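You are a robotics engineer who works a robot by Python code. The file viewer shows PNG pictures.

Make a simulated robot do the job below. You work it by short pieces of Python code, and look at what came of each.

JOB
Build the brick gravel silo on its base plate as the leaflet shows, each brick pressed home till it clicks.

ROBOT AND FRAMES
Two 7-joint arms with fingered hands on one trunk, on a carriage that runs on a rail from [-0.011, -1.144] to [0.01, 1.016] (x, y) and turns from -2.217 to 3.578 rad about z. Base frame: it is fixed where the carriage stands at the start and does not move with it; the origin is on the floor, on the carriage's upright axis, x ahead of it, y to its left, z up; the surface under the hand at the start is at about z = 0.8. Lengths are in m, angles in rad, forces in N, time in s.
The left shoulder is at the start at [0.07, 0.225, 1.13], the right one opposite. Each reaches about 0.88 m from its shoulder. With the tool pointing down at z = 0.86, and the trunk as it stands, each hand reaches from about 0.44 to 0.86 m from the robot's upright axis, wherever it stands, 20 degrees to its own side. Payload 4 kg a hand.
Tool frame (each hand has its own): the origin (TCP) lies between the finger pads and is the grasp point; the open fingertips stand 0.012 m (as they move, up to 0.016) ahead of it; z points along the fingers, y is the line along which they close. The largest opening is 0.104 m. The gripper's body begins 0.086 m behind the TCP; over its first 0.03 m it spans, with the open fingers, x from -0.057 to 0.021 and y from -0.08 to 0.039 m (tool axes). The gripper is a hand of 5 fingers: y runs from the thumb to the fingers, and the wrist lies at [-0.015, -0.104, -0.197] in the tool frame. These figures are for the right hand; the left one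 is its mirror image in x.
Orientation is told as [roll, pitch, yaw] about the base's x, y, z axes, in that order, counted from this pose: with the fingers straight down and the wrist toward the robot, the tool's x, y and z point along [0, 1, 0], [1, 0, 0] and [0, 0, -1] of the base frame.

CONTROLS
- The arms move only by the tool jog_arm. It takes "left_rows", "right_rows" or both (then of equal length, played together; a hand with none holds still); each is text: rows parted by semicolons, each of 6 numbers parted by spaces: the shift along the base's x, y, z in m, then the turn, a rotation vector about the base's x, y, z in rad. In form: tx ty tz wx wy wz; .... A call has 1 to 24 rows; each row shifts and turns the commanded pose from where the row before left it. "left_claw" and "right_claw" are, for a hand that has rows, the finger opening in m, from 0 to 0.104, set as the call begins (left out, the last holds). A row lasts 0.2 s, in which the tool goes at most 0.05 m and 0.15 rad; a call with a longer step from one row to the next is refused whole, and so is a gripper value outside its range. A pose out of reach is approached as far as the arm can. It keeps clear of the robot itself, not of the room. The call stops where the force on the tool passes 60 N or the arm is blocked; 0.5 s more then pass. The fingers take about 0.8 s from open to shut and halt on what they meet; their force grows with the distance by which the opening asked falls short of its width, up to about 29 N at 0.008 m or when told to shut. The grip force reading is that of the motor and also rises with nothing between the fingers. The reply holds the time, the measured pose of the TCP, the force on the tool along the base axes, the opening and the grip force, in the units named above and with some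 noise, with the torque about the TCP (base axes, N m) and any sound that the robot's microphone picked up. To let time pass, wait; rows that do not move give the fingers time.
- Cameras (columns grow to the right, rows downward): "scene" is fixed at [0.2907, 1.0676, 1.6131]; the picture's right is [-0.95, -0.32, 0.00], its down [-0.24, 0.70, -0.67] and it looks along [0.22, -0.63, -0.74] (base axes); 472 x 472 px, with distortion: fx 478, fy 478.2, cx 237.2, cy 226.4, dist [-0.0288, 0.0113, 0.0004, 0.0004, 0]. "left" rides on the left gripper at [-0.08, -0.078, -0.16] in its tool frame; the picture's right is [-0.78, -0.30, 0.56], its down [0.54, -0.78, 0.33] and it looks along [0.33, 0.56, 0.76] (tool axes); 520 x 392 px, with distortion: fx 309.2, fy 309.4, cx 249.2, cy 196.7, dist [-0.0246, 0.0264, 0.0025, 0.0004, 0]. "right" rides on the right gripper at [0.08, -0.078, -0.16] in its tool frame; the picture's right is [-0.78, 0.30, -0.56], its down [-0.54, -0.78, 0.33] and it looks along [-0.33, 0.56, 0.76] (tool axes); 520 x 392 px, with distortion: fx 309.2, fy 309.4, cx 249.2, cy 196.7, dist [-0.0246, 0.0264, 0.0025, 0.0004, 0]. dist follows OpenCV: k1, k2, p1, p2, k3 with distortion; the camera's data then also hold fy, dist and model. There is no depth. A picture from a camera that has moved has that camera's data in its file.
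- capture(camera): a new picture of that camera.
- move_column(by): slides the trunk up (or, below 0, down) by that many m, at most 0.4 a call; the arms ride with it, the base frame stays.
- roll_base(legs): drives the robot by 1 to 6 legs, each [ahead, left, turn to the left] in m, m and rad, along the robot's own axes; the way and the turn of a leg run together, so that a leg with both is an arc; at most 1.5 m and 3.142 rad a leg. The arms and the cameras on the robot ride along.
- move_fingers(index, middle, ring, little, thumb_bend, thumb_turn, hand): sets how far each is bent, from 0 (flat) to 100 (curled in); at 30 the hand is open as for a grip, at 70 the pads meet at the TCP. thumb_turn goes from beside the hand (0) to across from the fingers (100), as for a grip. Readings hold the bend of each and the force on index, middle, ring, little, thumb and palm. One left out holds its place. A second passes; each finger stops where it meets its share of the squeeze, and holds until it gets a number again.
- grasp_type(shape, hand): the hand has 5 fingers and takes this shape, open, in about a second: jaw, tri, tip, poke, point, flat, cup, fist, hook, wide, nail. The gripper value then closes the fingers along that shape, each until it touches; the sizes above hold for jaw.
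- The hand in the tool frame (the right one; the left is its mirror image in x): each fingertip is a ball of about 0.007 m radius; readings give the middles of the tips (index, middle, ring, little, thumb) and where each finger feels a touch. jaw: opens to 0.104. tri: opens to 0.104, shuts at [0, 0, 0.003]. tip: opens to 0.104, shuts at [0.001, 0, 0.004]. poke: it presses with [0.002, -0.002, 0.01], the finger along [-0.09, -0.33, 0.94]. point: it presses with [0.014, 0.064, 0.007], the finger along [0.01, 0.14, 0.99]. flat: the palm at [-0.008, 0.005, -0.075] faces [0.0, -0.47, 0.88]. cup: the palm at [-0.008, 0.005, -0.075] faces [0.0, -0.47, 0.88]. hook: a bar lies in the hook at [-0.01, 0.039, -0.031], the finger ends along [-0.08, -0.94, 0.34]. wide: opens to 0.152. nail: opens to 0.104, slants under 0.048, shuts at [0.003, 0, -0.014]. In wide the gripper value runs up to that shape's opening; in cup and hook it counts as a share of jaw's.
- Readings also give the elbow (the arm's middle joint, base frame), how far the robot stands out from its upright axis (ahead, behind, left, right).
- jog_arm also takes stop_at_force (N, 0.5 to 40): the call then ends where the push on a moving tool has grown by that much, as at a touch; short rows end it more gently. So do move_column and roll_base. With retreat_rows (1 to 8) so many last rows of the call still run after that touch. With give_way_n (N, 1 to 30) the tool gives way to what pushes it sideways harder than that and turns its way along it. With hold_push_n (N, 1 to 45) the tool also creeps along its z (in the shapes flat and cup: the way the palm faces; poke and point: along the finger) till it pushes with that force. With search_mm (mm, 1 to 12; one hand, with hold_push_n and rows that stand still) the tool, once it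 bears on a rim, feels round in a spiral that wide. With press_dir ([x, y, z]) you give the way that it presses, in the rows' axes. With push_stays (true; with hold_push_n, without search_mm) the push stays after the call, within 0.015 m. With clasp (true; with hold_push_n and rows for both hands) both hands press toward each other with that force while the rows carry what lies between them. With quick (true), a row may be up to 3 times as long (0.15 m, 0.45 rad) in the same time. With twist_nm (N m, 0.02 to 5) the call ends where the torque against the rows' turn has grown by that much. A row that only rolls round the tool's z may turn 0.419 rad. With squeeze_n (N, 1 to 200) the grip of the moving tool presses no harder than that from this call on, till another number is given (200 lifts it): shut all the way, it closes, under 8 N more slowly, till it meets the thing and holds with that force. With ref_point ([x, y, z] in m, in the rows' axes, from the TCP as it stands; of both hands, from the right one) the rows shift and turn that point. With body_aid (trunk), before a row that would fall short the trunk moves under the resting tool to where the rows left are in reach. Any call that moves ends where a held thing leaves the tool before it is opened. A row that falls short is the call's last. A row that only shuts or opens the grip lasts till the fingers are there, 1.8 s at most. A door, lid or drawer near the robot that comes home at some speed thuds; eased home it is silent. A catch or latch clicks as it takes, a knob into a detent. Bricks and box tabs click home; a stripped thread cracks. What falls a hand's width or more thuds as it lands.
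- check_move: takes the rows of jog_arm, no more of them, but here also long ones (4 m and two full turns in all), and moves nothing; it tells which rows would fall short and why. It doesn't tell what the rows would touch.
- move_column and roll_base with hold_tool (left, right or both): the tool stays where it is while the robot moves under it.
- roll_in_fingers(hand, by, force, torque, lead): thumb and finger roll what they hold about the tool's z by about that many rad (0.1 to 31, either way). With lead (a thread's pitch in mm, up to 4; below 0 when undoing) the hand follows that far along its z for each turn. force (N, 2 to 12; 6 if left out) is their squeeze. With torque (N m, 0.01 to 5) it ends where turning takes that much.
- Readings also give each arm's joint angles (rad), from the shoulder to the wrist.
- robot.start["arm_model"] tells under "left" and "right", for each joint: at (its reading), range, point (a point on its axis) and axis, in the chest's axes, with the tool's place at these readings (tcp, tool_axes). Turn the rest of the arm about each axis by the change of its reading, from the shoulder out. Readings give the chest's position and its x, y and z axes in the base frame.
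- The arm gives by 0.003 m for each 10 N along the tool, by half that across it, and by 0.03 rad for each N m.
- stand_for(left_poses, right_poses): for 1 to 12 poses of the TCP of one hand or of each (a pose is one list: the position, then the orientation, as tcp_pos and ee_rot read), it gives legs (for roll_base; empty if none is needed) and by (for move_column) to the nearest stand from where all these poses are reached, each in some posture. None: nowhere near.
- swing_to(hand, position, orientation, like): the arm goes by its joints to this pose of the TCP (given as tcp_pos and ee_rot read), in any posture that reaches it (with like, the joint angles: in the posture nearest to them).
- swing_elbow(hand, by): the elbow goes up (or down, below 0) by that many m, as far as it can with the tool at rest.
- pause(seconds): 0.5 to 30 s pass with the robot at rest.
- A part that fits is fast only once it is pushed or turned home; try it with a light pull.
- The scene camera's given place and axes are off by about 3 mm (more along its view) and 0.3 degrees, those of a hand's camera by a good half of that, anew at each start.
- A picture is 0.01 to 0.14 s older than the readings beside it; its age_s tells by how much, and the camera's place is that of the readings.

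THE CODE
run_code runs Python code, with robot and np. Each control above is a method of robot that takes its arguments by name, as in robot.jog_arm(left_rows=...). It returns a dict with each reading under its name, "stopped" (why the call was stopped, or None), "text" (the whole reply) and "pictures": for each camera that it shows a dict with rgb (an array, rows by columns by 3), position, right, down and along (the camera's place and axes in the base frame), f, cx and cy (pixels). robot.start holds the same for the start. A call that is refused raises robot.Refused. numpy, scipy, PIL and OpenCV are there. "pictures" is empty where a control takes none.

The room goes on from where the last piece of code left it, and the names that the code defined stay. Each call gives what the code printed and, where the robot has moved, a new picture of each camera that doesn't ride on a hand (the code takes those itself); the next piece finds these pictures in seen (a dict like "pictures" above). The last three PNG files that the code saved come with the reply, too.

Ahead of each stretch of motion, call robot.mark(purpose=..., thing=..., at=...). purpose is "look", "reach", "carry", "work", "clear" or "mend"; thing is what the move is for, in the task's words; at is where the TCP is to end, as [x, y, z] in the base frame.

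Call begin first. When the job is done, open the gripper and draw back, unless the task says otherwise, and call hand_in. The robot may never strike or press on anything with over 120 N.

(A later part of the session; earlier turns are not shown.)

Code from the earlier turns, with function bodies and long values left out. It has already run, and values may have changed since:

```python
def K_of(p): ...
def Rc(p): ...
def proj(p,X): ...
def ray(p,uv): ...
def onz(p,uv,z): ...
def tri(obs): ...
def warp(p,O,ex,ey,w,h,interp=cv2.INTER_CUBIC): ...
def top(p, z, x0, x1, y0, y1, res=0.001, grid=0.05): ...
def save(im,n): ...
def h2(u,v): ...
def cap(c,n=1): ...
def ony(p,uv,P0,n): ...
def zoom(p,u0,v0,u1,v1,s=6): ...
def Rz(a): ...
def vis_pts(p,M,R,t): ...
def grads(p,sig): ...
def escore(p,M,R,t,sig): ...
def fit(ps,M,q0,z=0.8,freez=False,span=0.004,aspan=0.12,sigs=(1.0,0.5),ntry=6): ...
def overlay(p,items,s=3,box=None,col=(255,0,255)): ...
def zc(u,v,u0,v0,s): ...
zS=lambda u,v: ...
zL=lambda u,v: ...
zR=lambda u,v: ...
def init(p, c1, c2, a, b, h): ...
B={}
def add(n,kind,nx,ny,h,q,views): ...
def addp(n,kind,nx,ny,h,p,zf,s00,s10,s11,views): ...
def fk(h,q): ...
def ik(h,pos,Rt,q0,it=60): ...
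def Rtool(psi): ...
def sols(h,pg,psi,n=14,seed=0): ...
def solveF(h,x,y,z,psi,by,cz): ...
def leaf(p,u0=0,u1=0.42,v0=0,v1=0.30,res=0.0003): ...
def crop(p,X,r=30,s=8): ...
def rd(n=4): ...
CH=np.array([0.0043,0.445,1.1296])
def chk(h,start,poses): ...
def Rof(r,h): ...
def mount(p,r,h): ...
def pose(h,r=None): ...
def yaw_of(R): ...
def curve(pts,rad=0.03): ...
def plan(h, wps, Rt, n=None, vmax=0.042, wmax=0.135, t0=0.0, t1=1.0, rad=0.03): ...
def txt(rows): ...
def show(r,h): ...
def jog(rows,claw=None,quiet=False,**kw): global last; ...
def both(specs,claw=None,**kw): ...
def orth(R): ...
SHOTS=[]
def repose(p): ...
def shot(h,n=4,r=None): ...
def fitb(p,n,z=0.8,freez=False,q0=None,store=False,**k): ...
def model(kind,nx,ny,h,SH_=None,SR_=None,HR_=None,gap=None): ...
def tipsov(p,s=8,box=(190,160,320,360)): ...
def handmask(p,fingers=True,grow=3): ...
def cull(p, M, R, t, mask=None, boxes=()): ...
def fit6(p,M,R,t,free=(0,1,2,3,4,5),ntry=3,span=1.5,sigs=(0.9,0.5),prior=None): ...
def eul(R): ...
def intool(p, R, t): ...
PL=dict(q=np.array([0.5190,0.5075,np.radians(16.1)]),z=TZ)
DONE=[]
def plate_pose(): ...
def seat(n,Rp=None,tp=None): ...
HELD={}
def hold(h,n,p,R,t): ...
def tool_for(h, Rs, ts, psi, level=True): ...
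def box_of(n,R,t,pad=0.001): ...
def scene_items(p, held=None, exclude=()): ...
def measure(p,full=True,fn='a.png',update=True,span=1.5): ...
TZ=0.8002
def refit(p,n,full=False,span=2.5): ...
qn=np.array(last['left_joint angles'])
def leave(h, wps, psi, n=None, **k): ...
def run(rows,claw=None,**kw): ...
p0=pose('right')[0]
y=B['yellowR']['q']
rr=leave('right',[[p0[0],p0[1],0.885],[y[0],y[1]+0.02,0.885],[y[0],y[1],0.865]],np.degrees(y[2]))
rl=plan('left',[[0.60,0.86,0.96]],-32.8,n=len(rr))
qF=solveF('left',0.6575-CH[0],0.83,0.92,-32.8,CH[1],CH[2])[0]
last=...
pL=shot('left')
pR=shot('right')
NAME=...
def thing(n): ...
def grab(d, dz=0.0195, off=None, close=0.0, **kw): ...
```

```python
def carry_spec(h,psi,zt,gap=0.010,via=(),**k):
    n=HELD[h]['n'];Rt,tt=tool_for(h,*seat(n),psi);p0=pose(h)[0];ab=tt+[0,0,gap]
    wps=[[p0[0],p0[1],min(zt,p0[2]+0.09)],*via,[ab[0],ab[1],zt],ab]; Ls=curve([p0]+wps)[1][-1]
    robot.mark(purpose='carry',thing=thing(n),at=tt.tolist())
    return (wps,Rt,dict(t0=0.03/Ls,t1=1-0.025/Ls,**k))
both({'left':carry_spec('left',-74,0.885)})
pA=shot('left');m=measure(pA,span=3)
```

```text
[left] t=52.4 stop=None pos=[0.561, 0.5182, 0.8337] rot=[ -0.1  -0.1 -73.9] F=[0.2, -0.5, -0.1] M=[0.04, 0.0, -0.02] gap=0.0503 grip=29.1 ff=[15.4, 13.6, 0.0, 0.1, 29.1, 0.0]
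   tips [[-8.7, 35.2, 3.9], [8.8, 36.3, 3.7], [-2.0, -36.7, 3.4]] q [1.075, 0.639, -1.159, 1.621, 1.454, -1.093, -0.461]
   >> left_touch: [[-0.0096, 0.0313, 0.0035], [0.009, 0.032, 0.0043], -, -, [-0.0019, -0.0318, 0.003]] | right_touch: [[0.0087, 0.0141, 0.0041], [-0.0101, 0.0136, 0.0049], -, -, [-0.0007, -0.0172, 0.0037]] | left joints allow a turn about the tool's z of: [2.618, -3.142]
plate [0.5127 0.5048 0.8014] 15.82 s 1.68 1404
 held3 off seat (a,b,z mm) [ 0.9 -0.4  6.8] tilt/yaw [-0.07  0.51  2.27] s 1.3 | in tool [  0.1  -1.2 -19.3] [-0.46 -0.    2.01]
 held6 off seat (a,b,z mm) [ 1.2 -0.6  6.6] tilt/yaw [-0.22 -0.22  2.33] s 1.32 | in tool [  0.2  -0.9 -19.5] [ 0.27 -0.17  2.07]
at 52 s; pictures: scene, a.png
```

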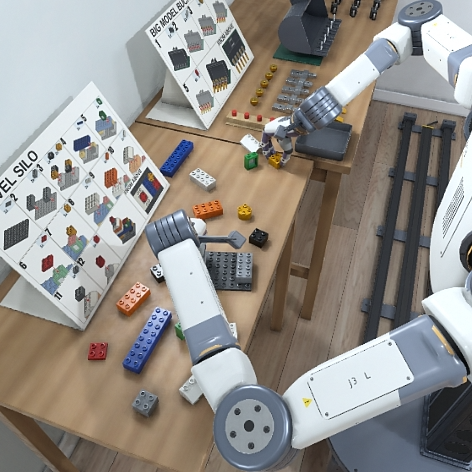

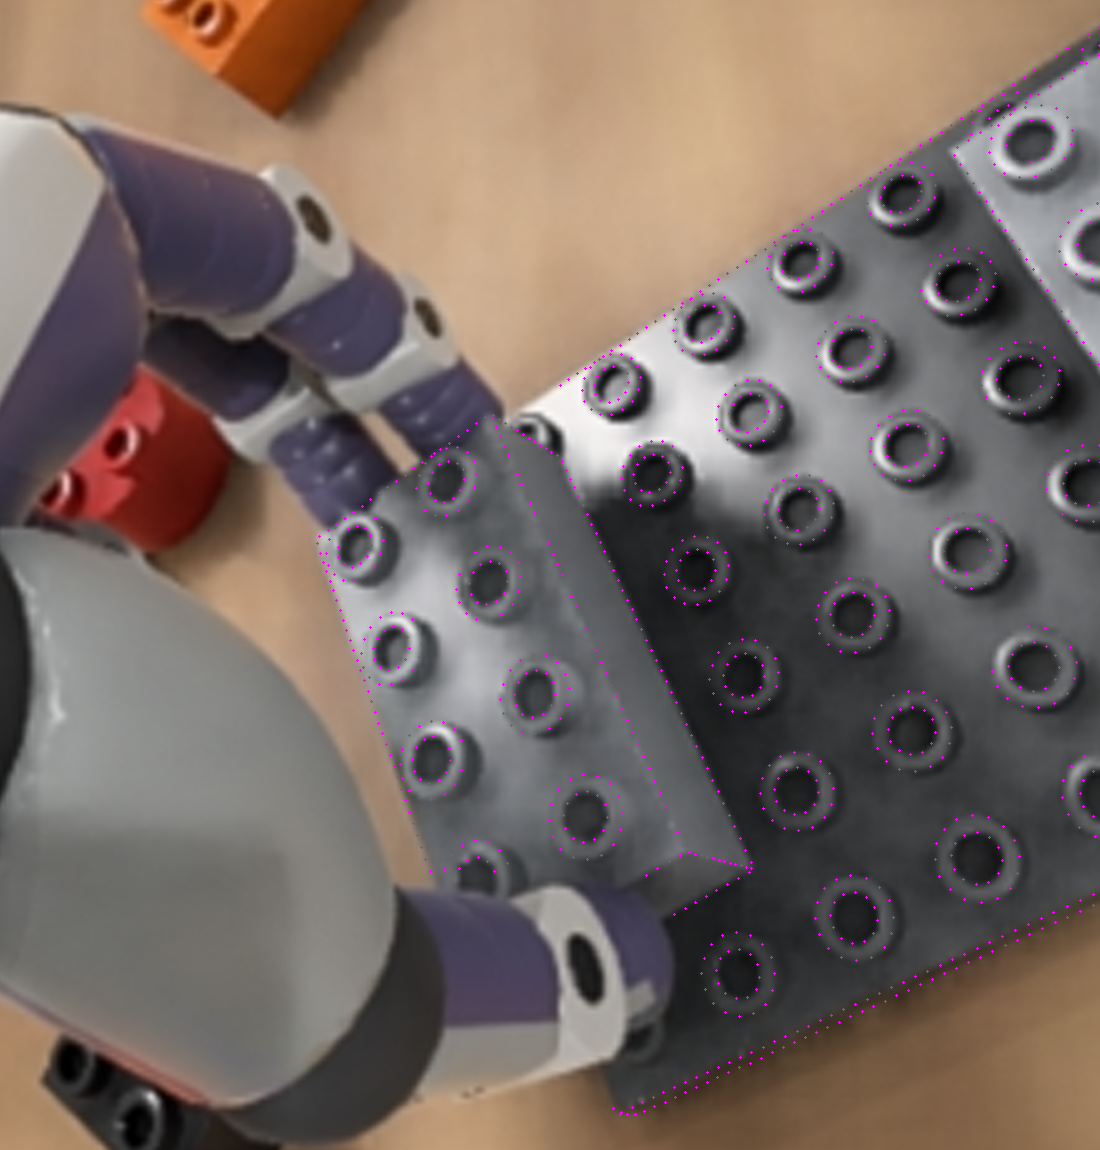

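```python
def set_down(h,m,left=0.0012,w6=0.5):
    d=(1-w6)*m['3'][0]+w6*m['6'][0]; wz=(1-w6)*m['3'][1][2]+w6*m['6'][1][2]; gap=-d[2]
    robot.mark(purpose='work',thing=thing(HELD[h]['n']),at=(pose(h)[0]+d).tolist())
    z1=max(0,gap-0.0060); z2=gap-left-z1
    return jog({h:[[d[0]*.8,d[1]*.8,-z1*.6,0,0,wz*.8],[d[0]*.2,d[1]*.2,-z1*.4,0,0,wz*.2],[0,0,-z2*.55,0,0,0],[0,0,-z2*.45,0,0,0]]})
def press(h,F=28,n=6,**k):
    r=jog({h:np.zeros((n,6))},hold_push_n=F,**k); ok='click' in r['text']; print('CLICK' if ok else 'no click'); return ok
r=set_down('left',m)
if r['left_wrist_force'][2]<6: ok=press('left')
pB=shot('left');m=measure(pB)
```

```text
[left] t=53.6 stop=None pos=[0.5603, 0.5185, 0.8298] rot=[  0.1   0.  -76. ] F=[-0.7, 0.1, 4.1] M=[0.09, 0.04, 0.0] gap=0.0502 grip=28.8 ff=[14.9, 14.0, 0.1, 0.0, 29.3, 0.1]
   tips [[-8.7, 35.2, 3.9], [8.8, 36.3, 3.7], [0.5, -36.0, 2.7]] q [1.072, 0.634, -1.157, 1.604, 1.477, -1.101, -0.515]
   >> left_touch: [[-0.0098, 0.0321, 0.0036], [0.0091, 0.0325, 0.0034], -, -, [-0.0007, -0.032, 0.0033]] | right_touch: [[0.0083, 0.0136, 0.0041], [-0.0101, 0.0138, 0.0038], -, -, [-0.0007, -0.0168, 0.0025]] | left joints allow a turn about the tool's z of: [2.443, -3.142]
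[left] t=54.9 stop=None pos=[0.561, 0.5165, 0.8274] rot=[  0.5  -0.5 -75.9] F=[-3.1, 1.1, 25.8] M=[0.08, 0.08, 0.08] gap=0.0506 grip=28.6 ff=[14.8, 13.1, 0.1, 0.0, 30.6, 0.0]
   tips [[-8.9, 34.8, 2.9], [9.8, 35.3, 2.9], [0.7, -37.3, 3.0]] q [1.061, 0.63, -1.155, 1.599, 1.471, -1.087, -0.522]
   >> left_mean force: [-1.9, 1.45, 19.61] | left_touch: [[-0.009, 0.0305, 0.003], [0.009, 0.0314, 0.0031], -, -, [0.0001, -0.0326, 0.0024]] | right_mean force: [-0.03, -0.02, -0.16] | right_touch: [[0.008, 0.012, 0.0039], [-0.0079, 0.0151, 0.0041], -, -, [-0.0031, -0.0174, 0.0024]] | left joints allow a turn about the tool's z of: [2.443, -3.316]
no click
plate [0.5136 0.5045 0.8004] 15.82 s 1.72 1452
 held3 off seat (a,b,z mm) [ 1.9 -1.9  1.6] tilt/yaw [-0.46  0.01 -2.29] s 1.32 | in tool [  0.3   1.  -19.3] [-0.46 -0.   -0.56]
 held6 off seat (a,b,z mm) [ 0.9 -0.6  3.5] tilt/yaw [ 0.25  0.18 -1.82] s 1.39 | in tool [ -0.9  -0.  -17.4] [-0.64  0.71 -0.09]
at 55 s; pictures: scene, a.png
```

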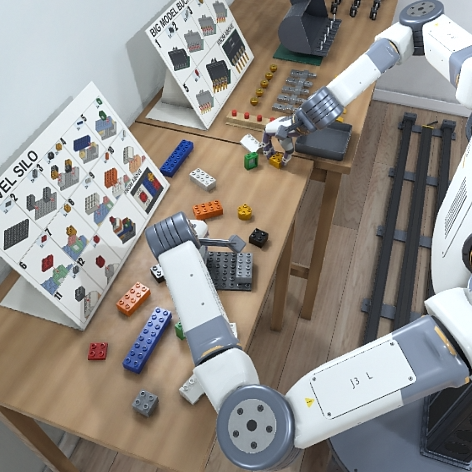

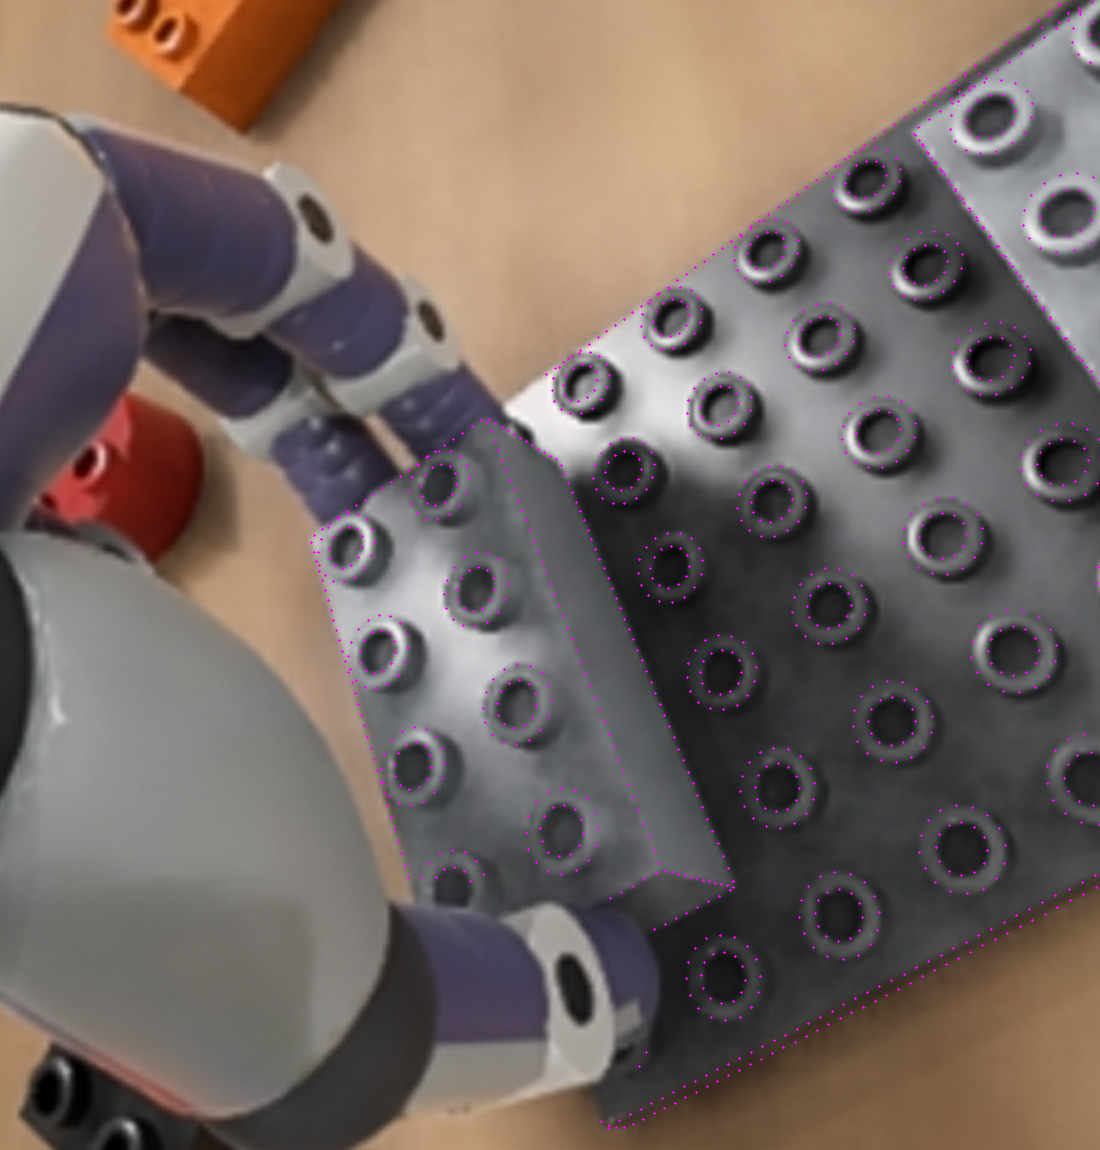

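```python
def rehold(h,p,m,k='6'): hold(h,HELD[h]['n'],p,m['3'][2],m[k][3])
rehold('left',pB,m)
robot.mark(purpose='mend',thing='grey 2x4 brick',at=[0.560,0.517,0.830])
d=m['6'][0];wz=m['6'][1][2]
r=jog({'left':[[0,0,0.008,0,0,0],[0,0,0.005,0,0,0],[d[0],d[1],0.001,0,0,wz]]})
pB=shot('left');m=measure(pB)
```

```text
[left] t=56.0 stop=None pos=[0.559, 0.5178, 0.8276] rot=[ -0.2  -0.4 -74.3] F=[1.4, -1.7, 4.5] M=[0.02, -0.01, -0.03] gap=0.0503 grip=28.9 ff=[15.1, 14.5, 0.0, 0.0, 27.9, 0.0]
   tips [[-8.0, 34.8, 3.8], [9.8, 35.3, 2.9], [2.1, -37.8, 2.4]] q [1.058, 0.639, -1.15, 1.616, 1.459, -1.087, -0.482]
   >> left_touch: [[-0.0087, 0.0307, 0.0038], [0.009, 0.0311, 0.0031], -, -, [0.0024, -0.0335, 0.0029]] | right_touch: [[0.0089, 0.0131, 0.0039], [-0.0088, 0.0147, 0.0034], -, -, [-0.0019, -0.0169, 0.0031]] | left joints allow a turn about the tool's z of: [2.618, -3.142]
plate [0.513  0.5071 0.8005] 14.04 s 1.69 1384
 held3 off seat (a,b,z mm) [-0.3 -0.2  3.5] tilt/yaw [-0.41  0.63 -0.35] s 1.3 | in tool [ -0.7   0.5 -17.4] [-0.47 -0.   -1.99]
 held6 off seat (a,b,z mm) [0.  0.1 3.3] tilt/yaw [ 0.82 -0.27  0.12] s 1.38 | in tool [ -1.    0.9 -17.6] [ 0.43  1.23 -1.52]
at 56 s; pictures: scene, a.png
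```

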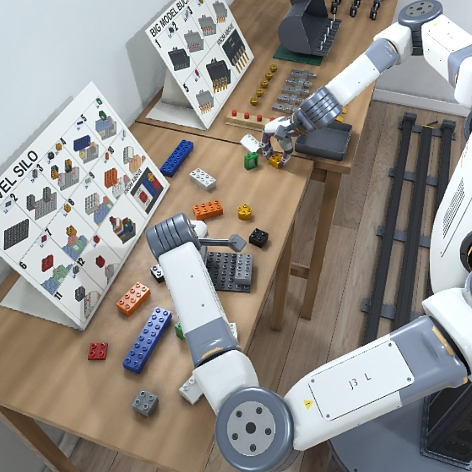

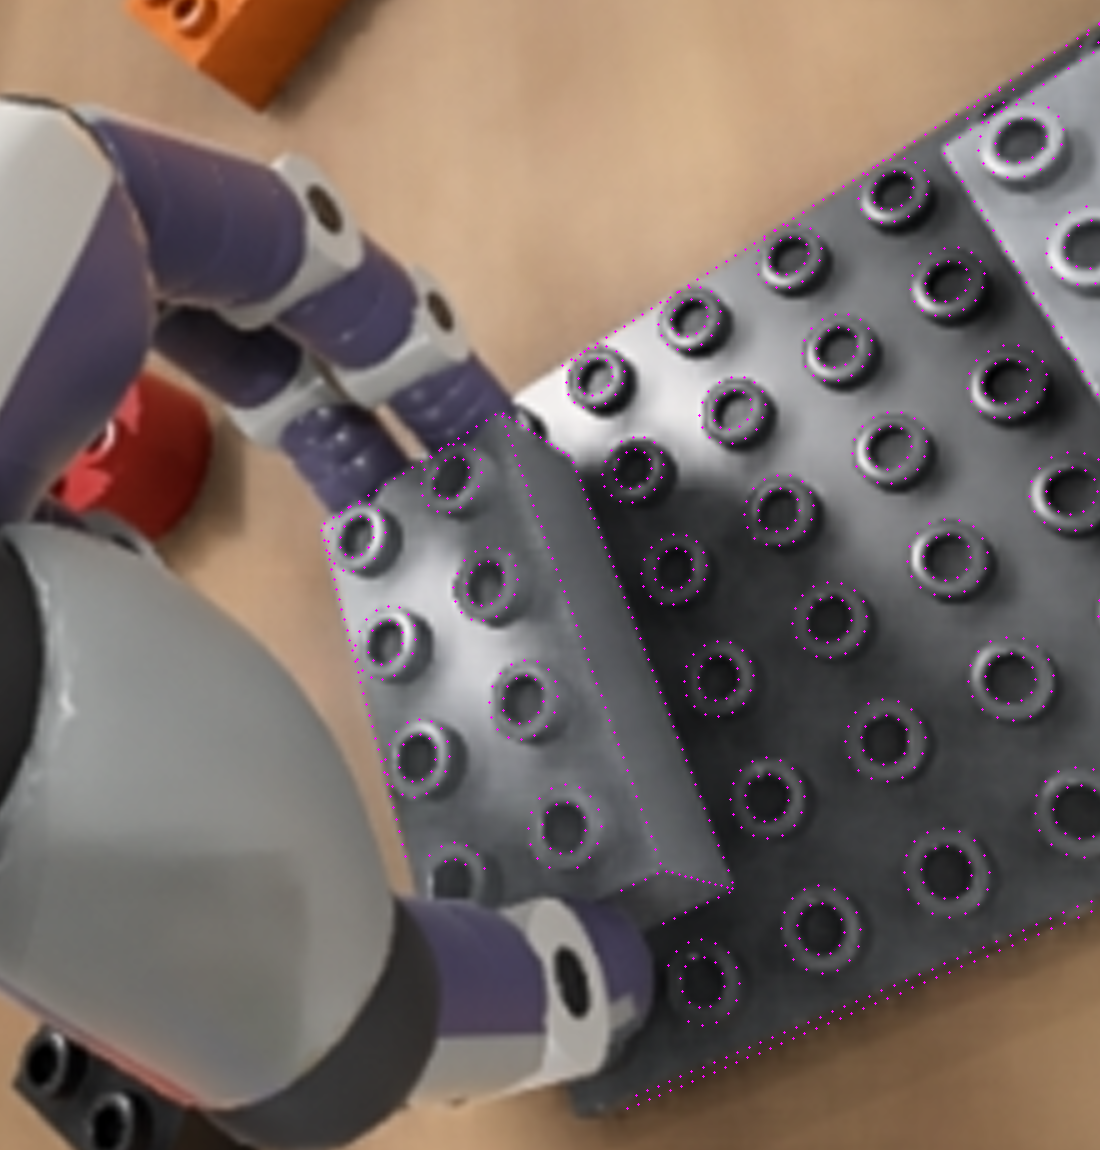

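```python
rehold('left',pB,m)
robot.mark(purpose='work',thing='grey 2x4 brick',at=[0.559,0.5178,0.824])
ok=press('left',12,3)
pB=shot('left');m=measure(pB)
if not ok and -m['6'][0][2]<2.6e-3:
    ok=press('left',30,5); pB=shot('left');m=measure(pB)
```

```text
[left] t=56.8 stop=None pos=[0.559, 0.518, 0.8272] rot=[  0.   -0.5 -74.5] F=[-0.1, 1.3, 10.3] M=[-0.02, -0.01, -0.08] gap=0.0501 grip=29.6 ff=[14.8, 14.4, 0.1, 0.0, 29.4, 0.0]
   tips [[-9.2, 35.0, 3.1], [9.8, 35.3, 2.9], [1.5, -37.0, 3.5]] q [1.056, 0.637, -1.15, 1.614, 1.457, -1.086, -0.485]
   >> left_mean force: [0.69, -0.31, 8.38] | left_touch: [[-0.0087, 0.031, 0.0034], [0.0079, 0.0302, 0.0032], -, -, [0.0011, -0.0328, 0.0023]] | right_mean force: [0.32, -0.02, -0.1] | right_touch: [[0.0093, 0.0145, 0.0044], [-0.0064, 0.0146, 0.0029], -, -, [-0.0004, -0.0162, 0.0034]] | left joints allow a turn about the tool's z of: [2.618, -3.142]
no click
plate [0.5128 0.5072 0.8005] 14.13 s 1.68 1391
 held3 off seat (a,b,z mm) [ 0.  -0.4  2.9] tilt/yaw [-0.51  0.45 -0.25] s 1.34 | in tool [ -0.6   0.6 -17.6] [-0.47 -0.   -1.64]
 held6 off seat (a,b,z mm) [0.1 0.2 3.2] tilt/yaw [ 0.78 -0.36  0.17] s 1.41 | in tool [ -1.1   0.7 -17.3] [ 0.35  1.3  -1.22]
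at 57 s; pictures: scene, a.png
```

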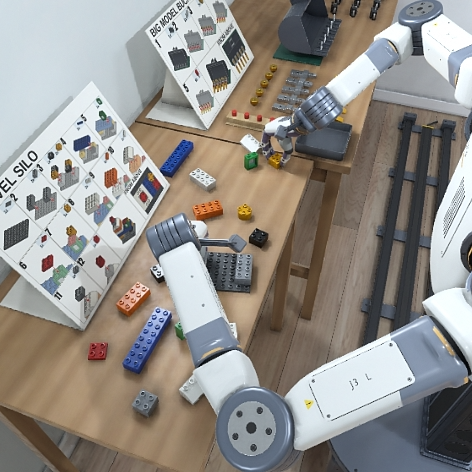

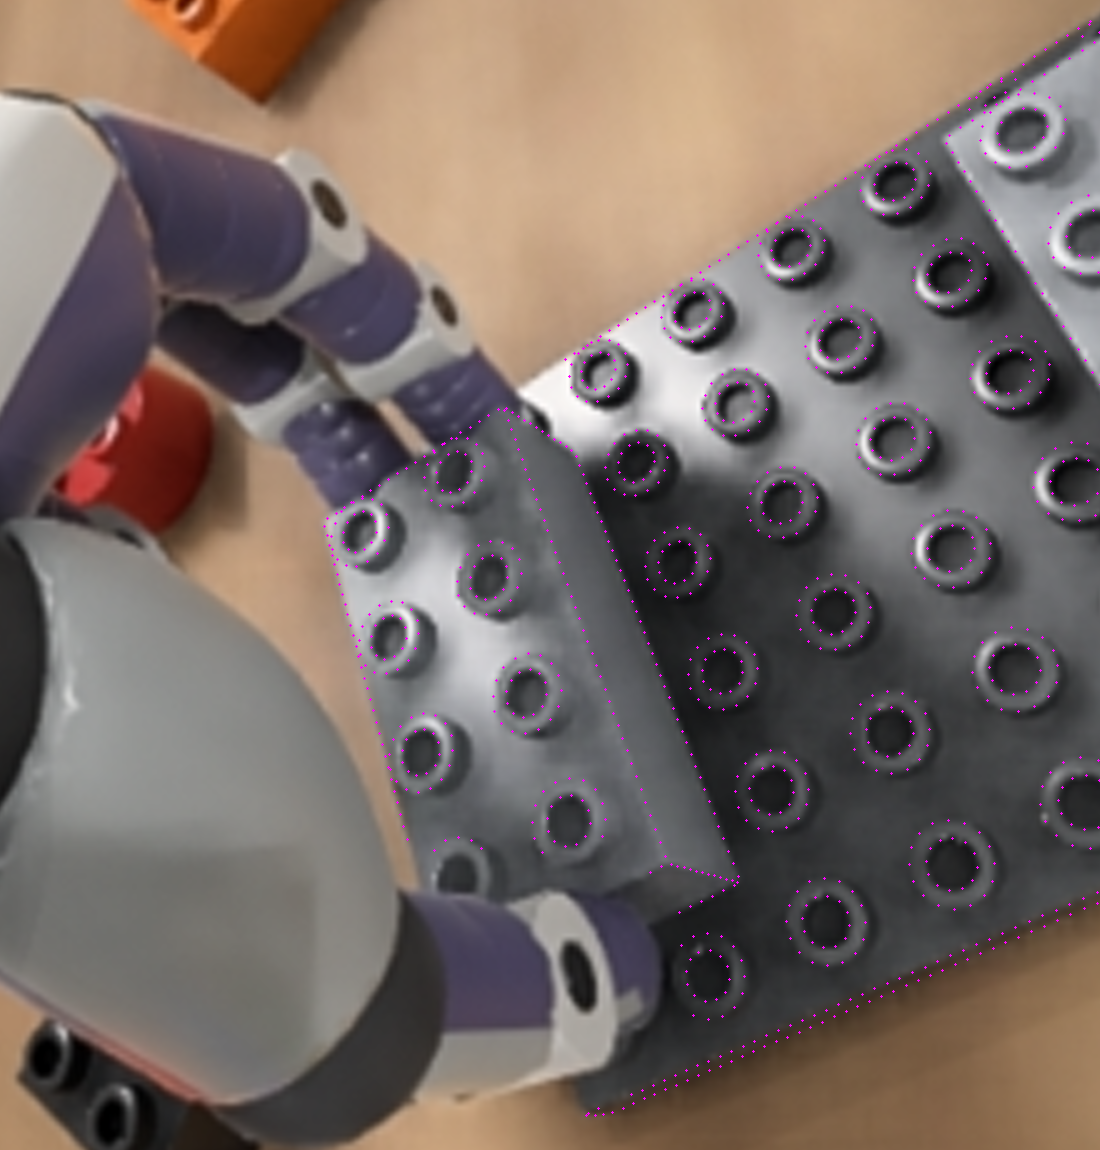

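```python
ok=press('left',32,6); pB=shot('left');m=measure(pB)
```

```text
[left] t=58.3 stop=None pos=[0.5595, 0.517, 0.822] rot=[  0.4  -0.8 -74.5] F=[-3.7, 3.9, 30.6] M=[0.09, -0.01, -0.07] gap=0.0504 grip=29.0 ff=[13.0, 15.6, 0.0, 0.0, 33.0, 0.0]
   tips [[-8.0, 34.8, 2.8], [8.8, 34.4, 1.7], [2.2, -38.0, 3.2]] q [1.044, 0.634, -1.15, 1.606, 1.45, -1.07, -0.499]
   >> left_mean force: [-2.03, 2.3, 23.59] | left_touch: [[-0.0072, 0.0299, 0.0028], [0.0084, 0.03, 0.0025], -, -, [0.001, -0.0337, 0.0026]] | right_mean force: [0.05, 0.15, 0.26] | right_touch: [[0.0095, 0.0147, 0.0043], [-0.0067, 0.0138, 0.0035], -, -, [0.0013, -0.018, 0.0029]] | left joints allow a turn about the tool's z of: [2.443, -3.142] | heard: click
CLICK
plate [0.5133 0.5069 0.8005] 14.16 s 1.7 1387
 held3 off seat (a,b,z mm) [ 1.2 -1.6 -2.3] tilt/yaw [-0.79  0.04 -0.33] s 1.3 | in tool [ -0.1   1.8 -17.6] [-0.47  0.   -1.63]
 held6 off seat (a,b,z mm) [ 0.3 -0.4 -0.4] tilt/yaw [-0.3  -0.36  0.05] s 1.37 | in tool [ -1.3   1.  -15.7] [-0.06  0.49 -1.25]
at 58 s; pictures: scene, a.png
```

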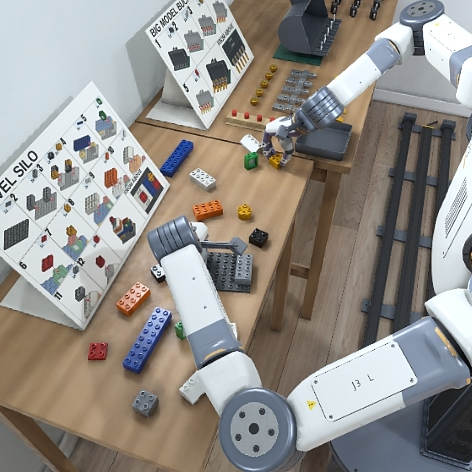

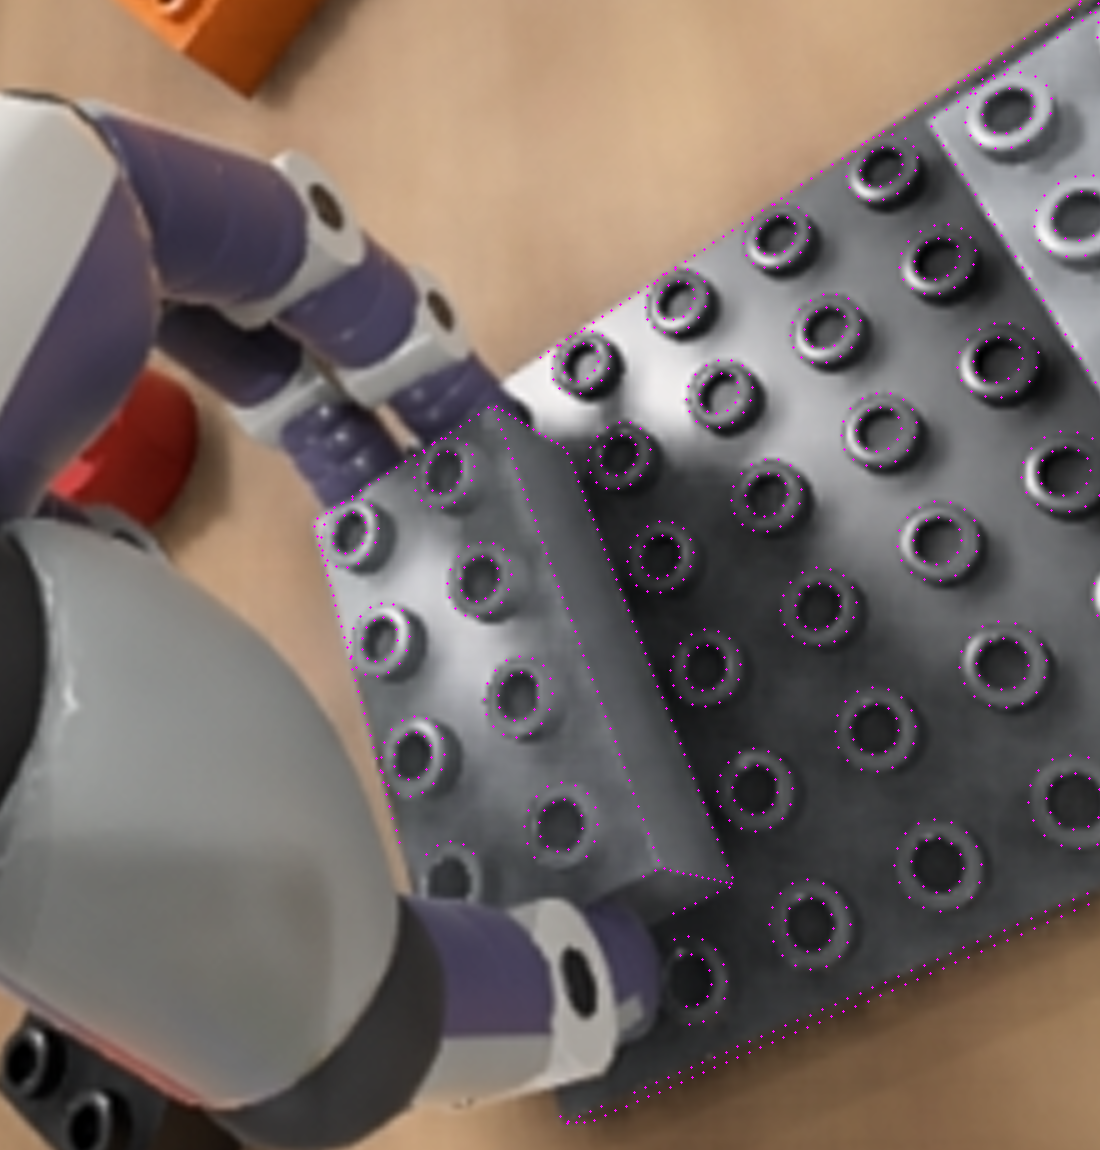

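```python
def unload(h,n=4):
    r=jog({h:np.zeros((n,6))},hold_push_n=1.0,quiet=True); print('unloaded to',r[h+'_wrist_force'])
    return r
def release_to(h,nxt,psi,claw,zt,zh=0.865,other=None,oclaw=None,via=(),dxy=(0,0),**k):
    n=HELD[h]['n']
    if n not in DONE: DONE.append(n)
    p0=pose(h)[0]; q=B[nxt]['q'][:2]+dxy
    robot.mark(purpose='clear',thing=thing(n),at=[float(p0[0]),float(p0[1]),zt])
    if last[h+'_wrist_force'][2]>3: unload(h,5 if last[h+'_wrist_force'][2]>26 else 4)
    p0=pose(h)[0]; wps=[[p0[0],p0[1],zt],*via,[q[0],q[1],max(zt,zh)]]+([[q[0],q[1],zh]] if zt>zh+0.005 else [])
    rows={h:leave(h,wps,psi,**k)}; cl={h:claw}
    if other:
        o='left' if h=='right' else 'right'; sp=other(); n_=max(len(rows[h]),len(plan(o,*sp[:2],**sp[2])))
        rows={h:leave(h,wps,psi,n=n_,**k),o:plan(o,*sp[:2],n=n_,**sp[2])}
        if oclaw is not None: cl[o]=oclaw
    else: robot.mark(purpose='reach',thing=thing(nxt),at=[float(q[0]),float(q[1]),zh])
    run(rows,cl); del HELD[h]
    p=shot(h); refit(p,nxt,span=3); save(overlay(p,[B[nxt]['fit']],2),'c.png'); return p
pL=release_to('left','yellowL',-1.5,0.076,0.875,zh=0.875)
```

```text
unloaded to [0.1, -0.1, 1.6]
[left] t=63.9 stop=None pos=[0.5423, 0.6059, 0.8752] rot=[ 0.2  0.2 -1.1] F=[-0.1, -0.6, -0.4] M=[0.02, 0.01, -0.01] gap=0.0735 grip=0.0 ff=[0.1, 0.0, 0.1, 0.0, 0.0, 0.0]
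   tips [[-8.1, 45.4, 3.5], [8.8, 45.8, 4.0], [-0.4, -45.7, 2.4]] q [1.023, 0.801, -1.1, 2.07, 0.691, -1.501, 1.082]
   >> right_touch: [[0.0087, 0.0142, 0.0041], [-0.0079, 0.0143, 0.0043], -, -, [0.0015, -0.0182, 0.0026]] | left joints allow a turn about the tool's z of: [3.84, -1.92]
yellowL [0.542  0.6048 0.8002] -1.41 1.42 | free z [0.5413 0.6041 0.8022] -1.41 1.44 268
at 64 s; pictures: scene, c.png
```

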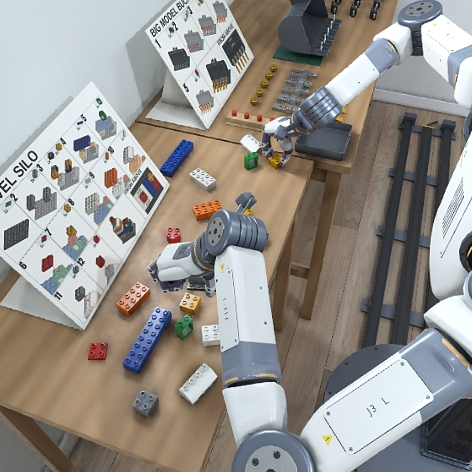

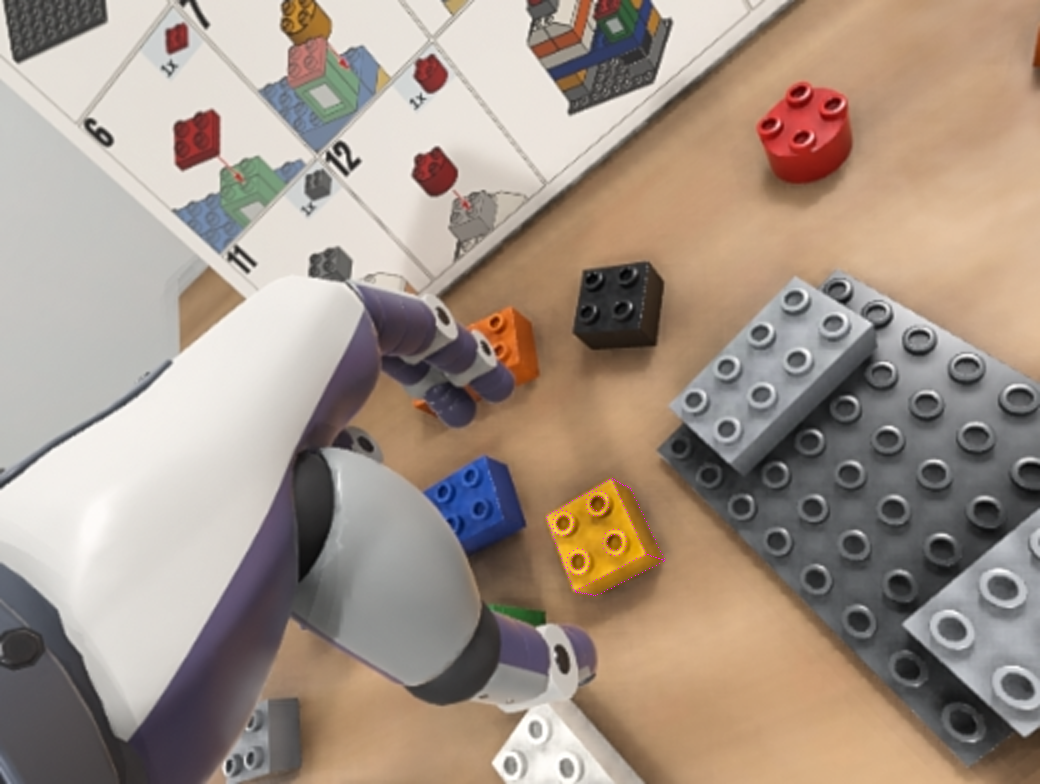

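```python
def loose(): return [n for n in B if n!='plate' and n not in DONE and all(n!=v['n'] for v in HELD.values())]
def survey(p,n,quiet=False):
    # table height in this picture from everything in view, then the wanted brick at that height
    zs=[(TZ,1/1.4**2)]; mk=handmask(p); txt_=[]
    Mp=scene_items(p)
    if len(Mp)>350:
        Rp,tp,s=fit6(p,Mp,*plate_pose(),(0,1,2,5),span=2.5,ntry=4)
        if s>1.2: zs.append((tp[2],1/0.5**2)); PL['q']=np.array([tp[0],tp[1],np.radians(eul(Rp)[2])]);PL['z']=tp[2]; txt_.append(f'plate {np.round(tp,4)} {eul(Rp)[2]}')
    for k in loose():
        b=B[k];R,t=Rz(b['q'][2]),np.array([b['q'][0],b['q'][1],TZ]); dist=np.linalg.norm(t-p['position'])
        M=cull(p,b['M'],R,t,mk)
        if dist>0.33 or len(M)<0.5*len(b['M']): continue
        R,t,s=fit6(p,M,R,t,(0,1,5),ntry=4,span=2.5);R2,t2,s2=fit6(p,M,R,t,(0,1,2,5),ntry=1)
        if s2>1.15: zs.append((t2[2],1/(1.3 if b['nx']<4 else .7)**2)); txt_.append(f'{k} z{t2[2]:.4f}'); b['q']=np.array([t[0],t[1],np.radians(eul(R)[2])])
    z=sum(a*w for a,w in zs)/sum(w for a,w in zs)
    b=B[n];R,t=Rz(b['q'][2]),np.array([b['q'][0],b['q'][1],z]);M=cull(p,b['M'],R,t,mk);R,t,s=fit6(p,M,R,t,(0,1,5),ntry=5,span=2.5)
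    b['fit']=(M,R,t);b['q']=np.array([t[0],t[1],np.radians(eul(R)[2])]);print(', '.join(txt_));print(n,np.round(t,4),eul(R)[2],'s',round(s,2),len(M))
    return s
def grab(d,dz=0.0198,off=None,close=0.0,claw=None,psis=None,**kw):
    specs={}
    for h,n in d.items():
        M,R,t=B[n]['fit']; cur=yaw_of(pose(h)[1]); y=eul(R)[2]; psi=(psis or {}).get(h,y+90*round((cur-y)/90))
        z=dz[h] if isinstance(dz,dict) else dz
        g=t+[0,0,z]+R@np.array((off or {}).get(h,[0,0,0])); p0=pose(h)[0]
        specs[h]=([[g[0],g[1],g[2]+0.55*(p0[2]-g[2])],g],psi,dict(vmax=0.022,t1=0.6))
    robot.mark(purpose='reach',thing=' and '.join(thing(n) for n in d.values()),at=[float(v) for v in list(specs.values())[0][0][-1]])
    both(specs,claw,quiet=True)
    for h in d: print(h,'at',last[h+'_tcp_pos'],'F',last[h+'_wrist_force'],last[h+'_finger forces'],last['stopped'])
    if last['stopped'] or any(max(last[h+'_finger forces'])>1.0 or abs(last[h+'_wrist_force'][2])>3.5 for h in d): raise Exception('touch on the way down')
    jog({h:np.zeros((1,6)) for h in d},{h:close for h in d},quiet=True,**kw)
    ims=[]
    for h,n in d.items():
        print(h,'gap',last[h+'_finger_gap'],'ff',last[h+'_finger forces'],'tips',np.round(np.array(last[h+'_fingertips'])[[0,1,4]]*1e3,1).tolist())
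        p=shot(h); M,R,t=B[n]['fit']; z=dz[h] if isinstance(dz,dict) else dz
        t=p['tp']-[0,0,z]-R@np.array((off or {}).get(h,[0,0,0]))
        Mc=cull(p,B[n]['M'],R,t,handmask(p,False)); R,t,s=fit6(p,Mc,R,t,(0,1,5),ntry=4,span=1.5)
        R6,t6,s6=fit6(p,Mc,R,t,ntry=1); hold(h,n,p,R,t)
        a,b=intool(p,R,t);a6,b6=intool(p,R6,t6); print(n,'in tool',np.round(b*1e3,1),eul(a),round(s,2),'| 6dof',np.round(b6*1e3,1),eul(a6),round(s6,2))
        c=proj(p,t); ims.append(overlay(p,[(Mc,R,t)],3,(int(c[0])-95,int(c[1])-110,int(c[0])+95,int(c[1])+90)))
        if last[h+'_finger forces'][4]<3 or s<0.8: save(ims[-1],'b.png'); raise Exception('grip doubtful')
    save(np.hstack(ims),'b.png')
survey(pL,'yellowL')
grab({'left':'yellowL'},claw={'left':0.050})
both({'left':carry_spec('left',14,0.872,gap=0.011)})
pA=shot('left');m=measure(pA,span=3)
```

```text
plate [0.5131 0.5082 0.8016] 14.51, blackL z0.7995, yellowL z0.8023, rround z0.7994
yellowL [0.5417 0.6045 0.8011] -1.36 s 1.43 268
left at [0.5427, 0.6051, 0.8189] F [-0.5, -0.1, 0.5] [0.0, 0.1, 0.0, 0.0, 0.0, 0.0] None
left gap 0.0256 ff [13.5, 11.8, 0.0, 0.0, 25.3, 0.0] tips [[-8.7, 19.0, 3.6], [9.0, 18.1, 3.5], [-0.7, -22.7, 3.7]]
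yellowL in tool [ -0.3  -0.  -19.8] [ 0.23 -0.17 -1.34] 1.36 | 6dof [ -1.7  -0.3 -18. ] [ 1.66  1.02 -0.49] 1.43
[left] t=68.6 stop=None pos=[0.5547, 0.5372, 0.8577] rot=[ 0.1  0.1 15.9] F=[0.3, 0.3, -0.2] M=[-0.01, -0.02, 0.02] gap=0.0215 grip=28.9 ff=[15.2, 12.8, 0.0, 0.1, 27.9, 0.0]
   tips [[-9.9, 18.2, 3.4], [8.7, 19.0, 2.4], [-0.7, -22.7, 3.7]] q [1.044, 0.503, -1.18, 1.925, 0.513, -1.768, 1.407]
   >> left_touch: [[-0.0097, 0.0135, 0.0044], [0.0087, 0.015, 0.0022], -, -, [-0.0003, -0.0181, 0.0037]] | right_touch: [[0.0086, 0.0142, 0.0031], [-0.0079, 0.0136, 0.0037], -, -, [0.0004, -0.0178, 0.0032]] | left joints allow a turn about the tool's z of: [4.189, -1.571]
plate [0.5139 0.5091 0.801 ] 14.5 s 1.53 1307
 held3 off seat (a,b,z mm) [-2.2  0.8 11.5] tilt/yaw [ 0.35 -0.11 -0.96] s 1.45 | in tool [ -0.8  -0.2 -19.8] [ 0.23 -0.17 -2.33]
 held6 off seat (a,b,z mm) [-1.8  1.2 11. ] tilt/yaw [ 0.6  -0.53 -1.09] s 1.46 | in tool [ -0.3   0.2 -20.4] [ 0.49 -0.59 -2.46]
at 69 s; pictures: scene, b.png, a.png
```

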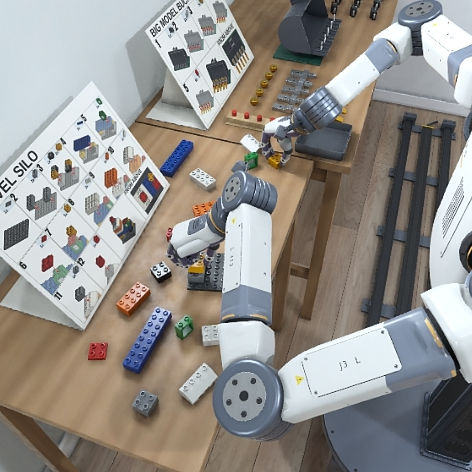

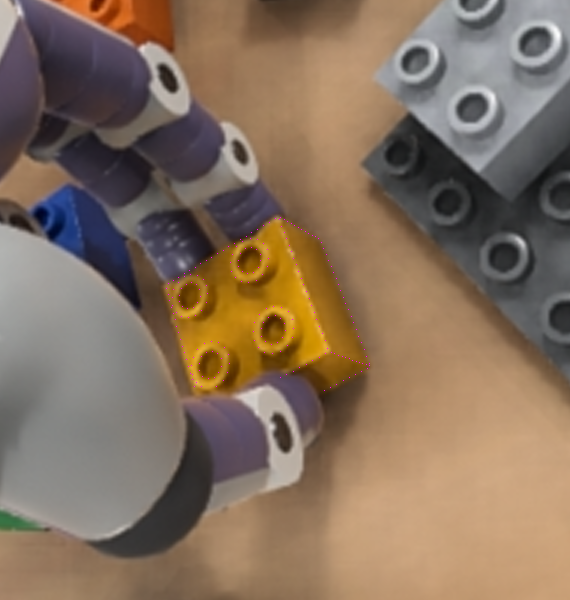

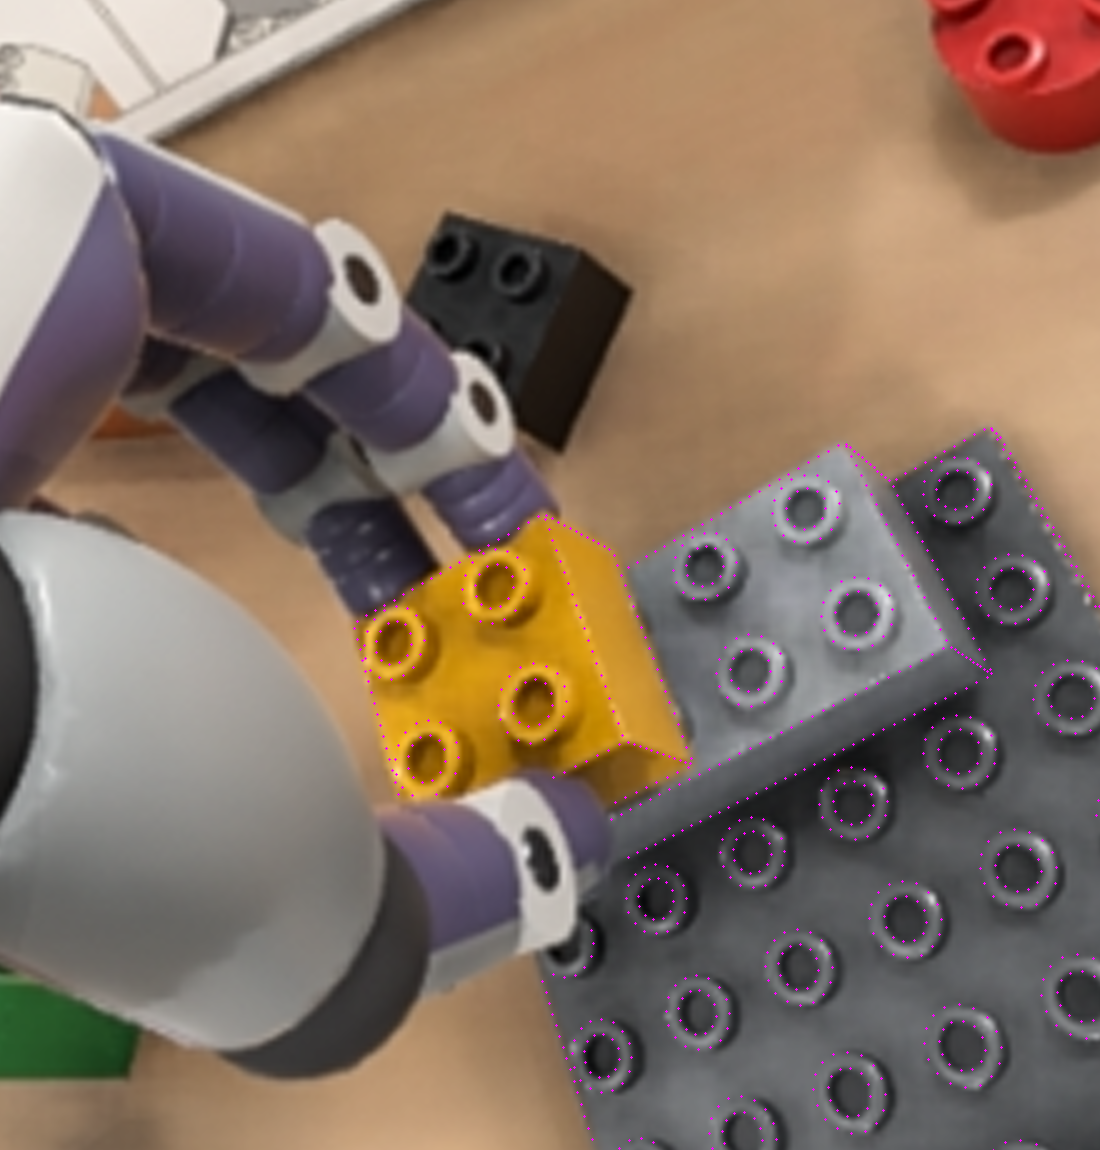

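```python
def mix(m,w=0.5): return (1-w)*m['3'][0]+w*m['6'][0],(1-w)*m['3'][1][2]+w*m['6'][1][2]
def place(h,m,F=30,n=6,tol=0.0010,atol=1.3,w=0.5,left=0.0030):
    rehold(h,SHOTS[-1],m,'3'); nm=HELD[h]['n']
    r=set_down(h,m,left=left,w6=w)
    for k in range(3):
        p=shot(h); m=measure(p,span=1); d,wz=mix(m,w)
        if np.hypot(*d[:2])<tol and abs(np.degrees(wz))<atol: break
        if k==2 or np.hypot(*d[:2])>0.004 or abs(np.degrees(wz))>5: raise Exception('not lined up')
        rehold(h,p,m,'3'); jog({h:[[d[0],d[1],0,0,0,wz]]})
    if -d[2]>0.0065: raise Exception('too high')
    ok=press(h,F,n); p=shot(h); m=measure(p,span=1)
    return ok,m
ok,m=place('left',m,F=24,n=5,atol=1.8)
```

```text
[left] t=69.6 stop=None pos=[0.5571, 0.5356, 0.8483] rot=[-0.1  0.2 17. ] F=[-0.1, 0.2, 0.8] M=[-0.02, 0.01, -0.02] gap=0.0216 grip=28.9 ff=[15.1, 11.7, 0.0, 0.0, 27.0, 0.0]
   tips [[-6.0, 17.4, 4.4], [9.4, 17.6, 3.7], [-0.8, -22.2, 3.4]] q [1.031, 0.49, -1.187, 1.902, 0.492, -1.763, 1.422]
   >> left_touch: [[-0.0082, 0.0139, 0.0043], [0.0087, 0.0136, 0.0029], -, -, [-0.002, -0.0178, 0.0029]] | right_touch: [[0.0087, 0.0139, 0.0035], [-0.0082, 0.0147, 0.0048], -, -, [-0.0001, -0.0183, 0.0027]] | left joints allow a turn about the tool's z of: [4.189, -1.571]
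plate [0.5132 0.5087 0.8003] 14.41 s 1.46 1211
 held3 off seat (a,b,z mm) [ 0.3 -1.5  2.8] tilt/yaw [0.11 0.   4.63] s 1.42 | in tool [ -0.9  -0.5 -19.8] [ 0.22 -0.18  2.08]
 held6 off seat (a,b,z mm) [-0.1 -1.2  3.5] tilt/yaw [2.08 0.13 5.09] s 1.49 | in tool [ -1.2  -0.2 -19.1] [ 2.19 -0.14  2.54]
[left] t=70.3 stop=None pos=[0.5577, 0.5365, 0.848] rot=[ 0.1  0.1 11.8] F=[0.7, -0.7, -1.2] M=[0.01, -0.01, 0.0] gap=0.0216 grip=28.4 ff=[15.3, 12.6, 0.0, 0.0, 27.9, 0.2]
   tips [[-6.9, 19.1, 4.1], [8.9, 16.8, 2.9], [-2.9, -22.0, 2.8]] q [1.031, 0.522, -1.187, 1.922, 0.513, -1.702, 1.349]
   >> left_touch: [[-0.0074, 0.0154, 0.0044], [0.0087, 0.0131, 0.0037], -, -, [-0.0029, -0.017, 0.0031]] | right_touch: [[0.0095, 0.0139, 0.0038], [-0.0079, 0.014, 0.0042], -, -, [0.0003, -0.0179, 0.0027]] | left joints allow a turn about the tool's z of: [4.014, -1.745]
plate [0.5155 0.5057 0.7999] 17.5 s 1.52 1254
 held3 off seat (a,b,z mm) [ 0.6 -0.4  2.9] tilt/yaw [ 0.28 -0.07 -0.88] s 1.4 | in tool [ -0.8  -1.1 -19.8] [ 0.22 -0.17  4.82]
 held6 off seat (a,b,z mm) [0.6 0.5 3.1] tilt/yaw [ 3.08 -0.42 -0.16] s 1.49 | in tool [ -0.8  -0.3 -19.6] [ 3.01 -0.53  5.53]
[left] t=71.5 stop=None pos=[0.5573, 0.5374, 0.842] rot=[-0.5 -0.5 12.2] F=[-2.0, 3.4, 20.9] M=[-0.1, 0.11, 0.09] gap=0.0214 grip=28.7 ff=[17.0, 13.2, 0.1, 0.0, 31.7, 0.0]
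   tips [[-7.4, 18.2, 4.2], [9.7, 17.2, 2.3], [-1.3, -22.5, 2.6]] q [1.014, 0.524, -1.19, 1.915, 0.489, -1.679, 1.356]
   >> left_mean force: [-1.81, 0.89, 11.5] | left_touch: [[-0.0076, 0.0148, 0.0035], [0.0104, 0.0132, 0.0031], -, -, [-0.0004, -0.0178, 0.0033]] | right_mean force: [-0.18, -0.17, 0.22] | right_touch: [[0.0086, 0.0147, 0.004], [-0.0087, 0.0141, 0.0044], -, -, [0.0001, -0.0185, 0.0036]] | left joints allow a turn about the tool's z of: [4.014, -1.745] | heard: click
CLICK
plate [0.5149 0.507  0.7993] 17.53 s 1.52 1288
 held3 off seat (a,b,z mm) [ 1.6  1.1 -2.5] tilt/yaw [-0.26 -0.62 -0.68] s 1.42 | in tool [ -0.2   1.  -19.8] [ 0.24 -0.2   4.64]
 held6 off seat (a,b,z mm) [ 1.3  0.9 -1.8] tilt/yaw [ 0.19 -0.84 -0.54] s 1.43 | in tool [ -0.5   0.8 -19. ] [ 0.68 -0.42  4.78]
at 72 s; pictures: scene, a.png
```

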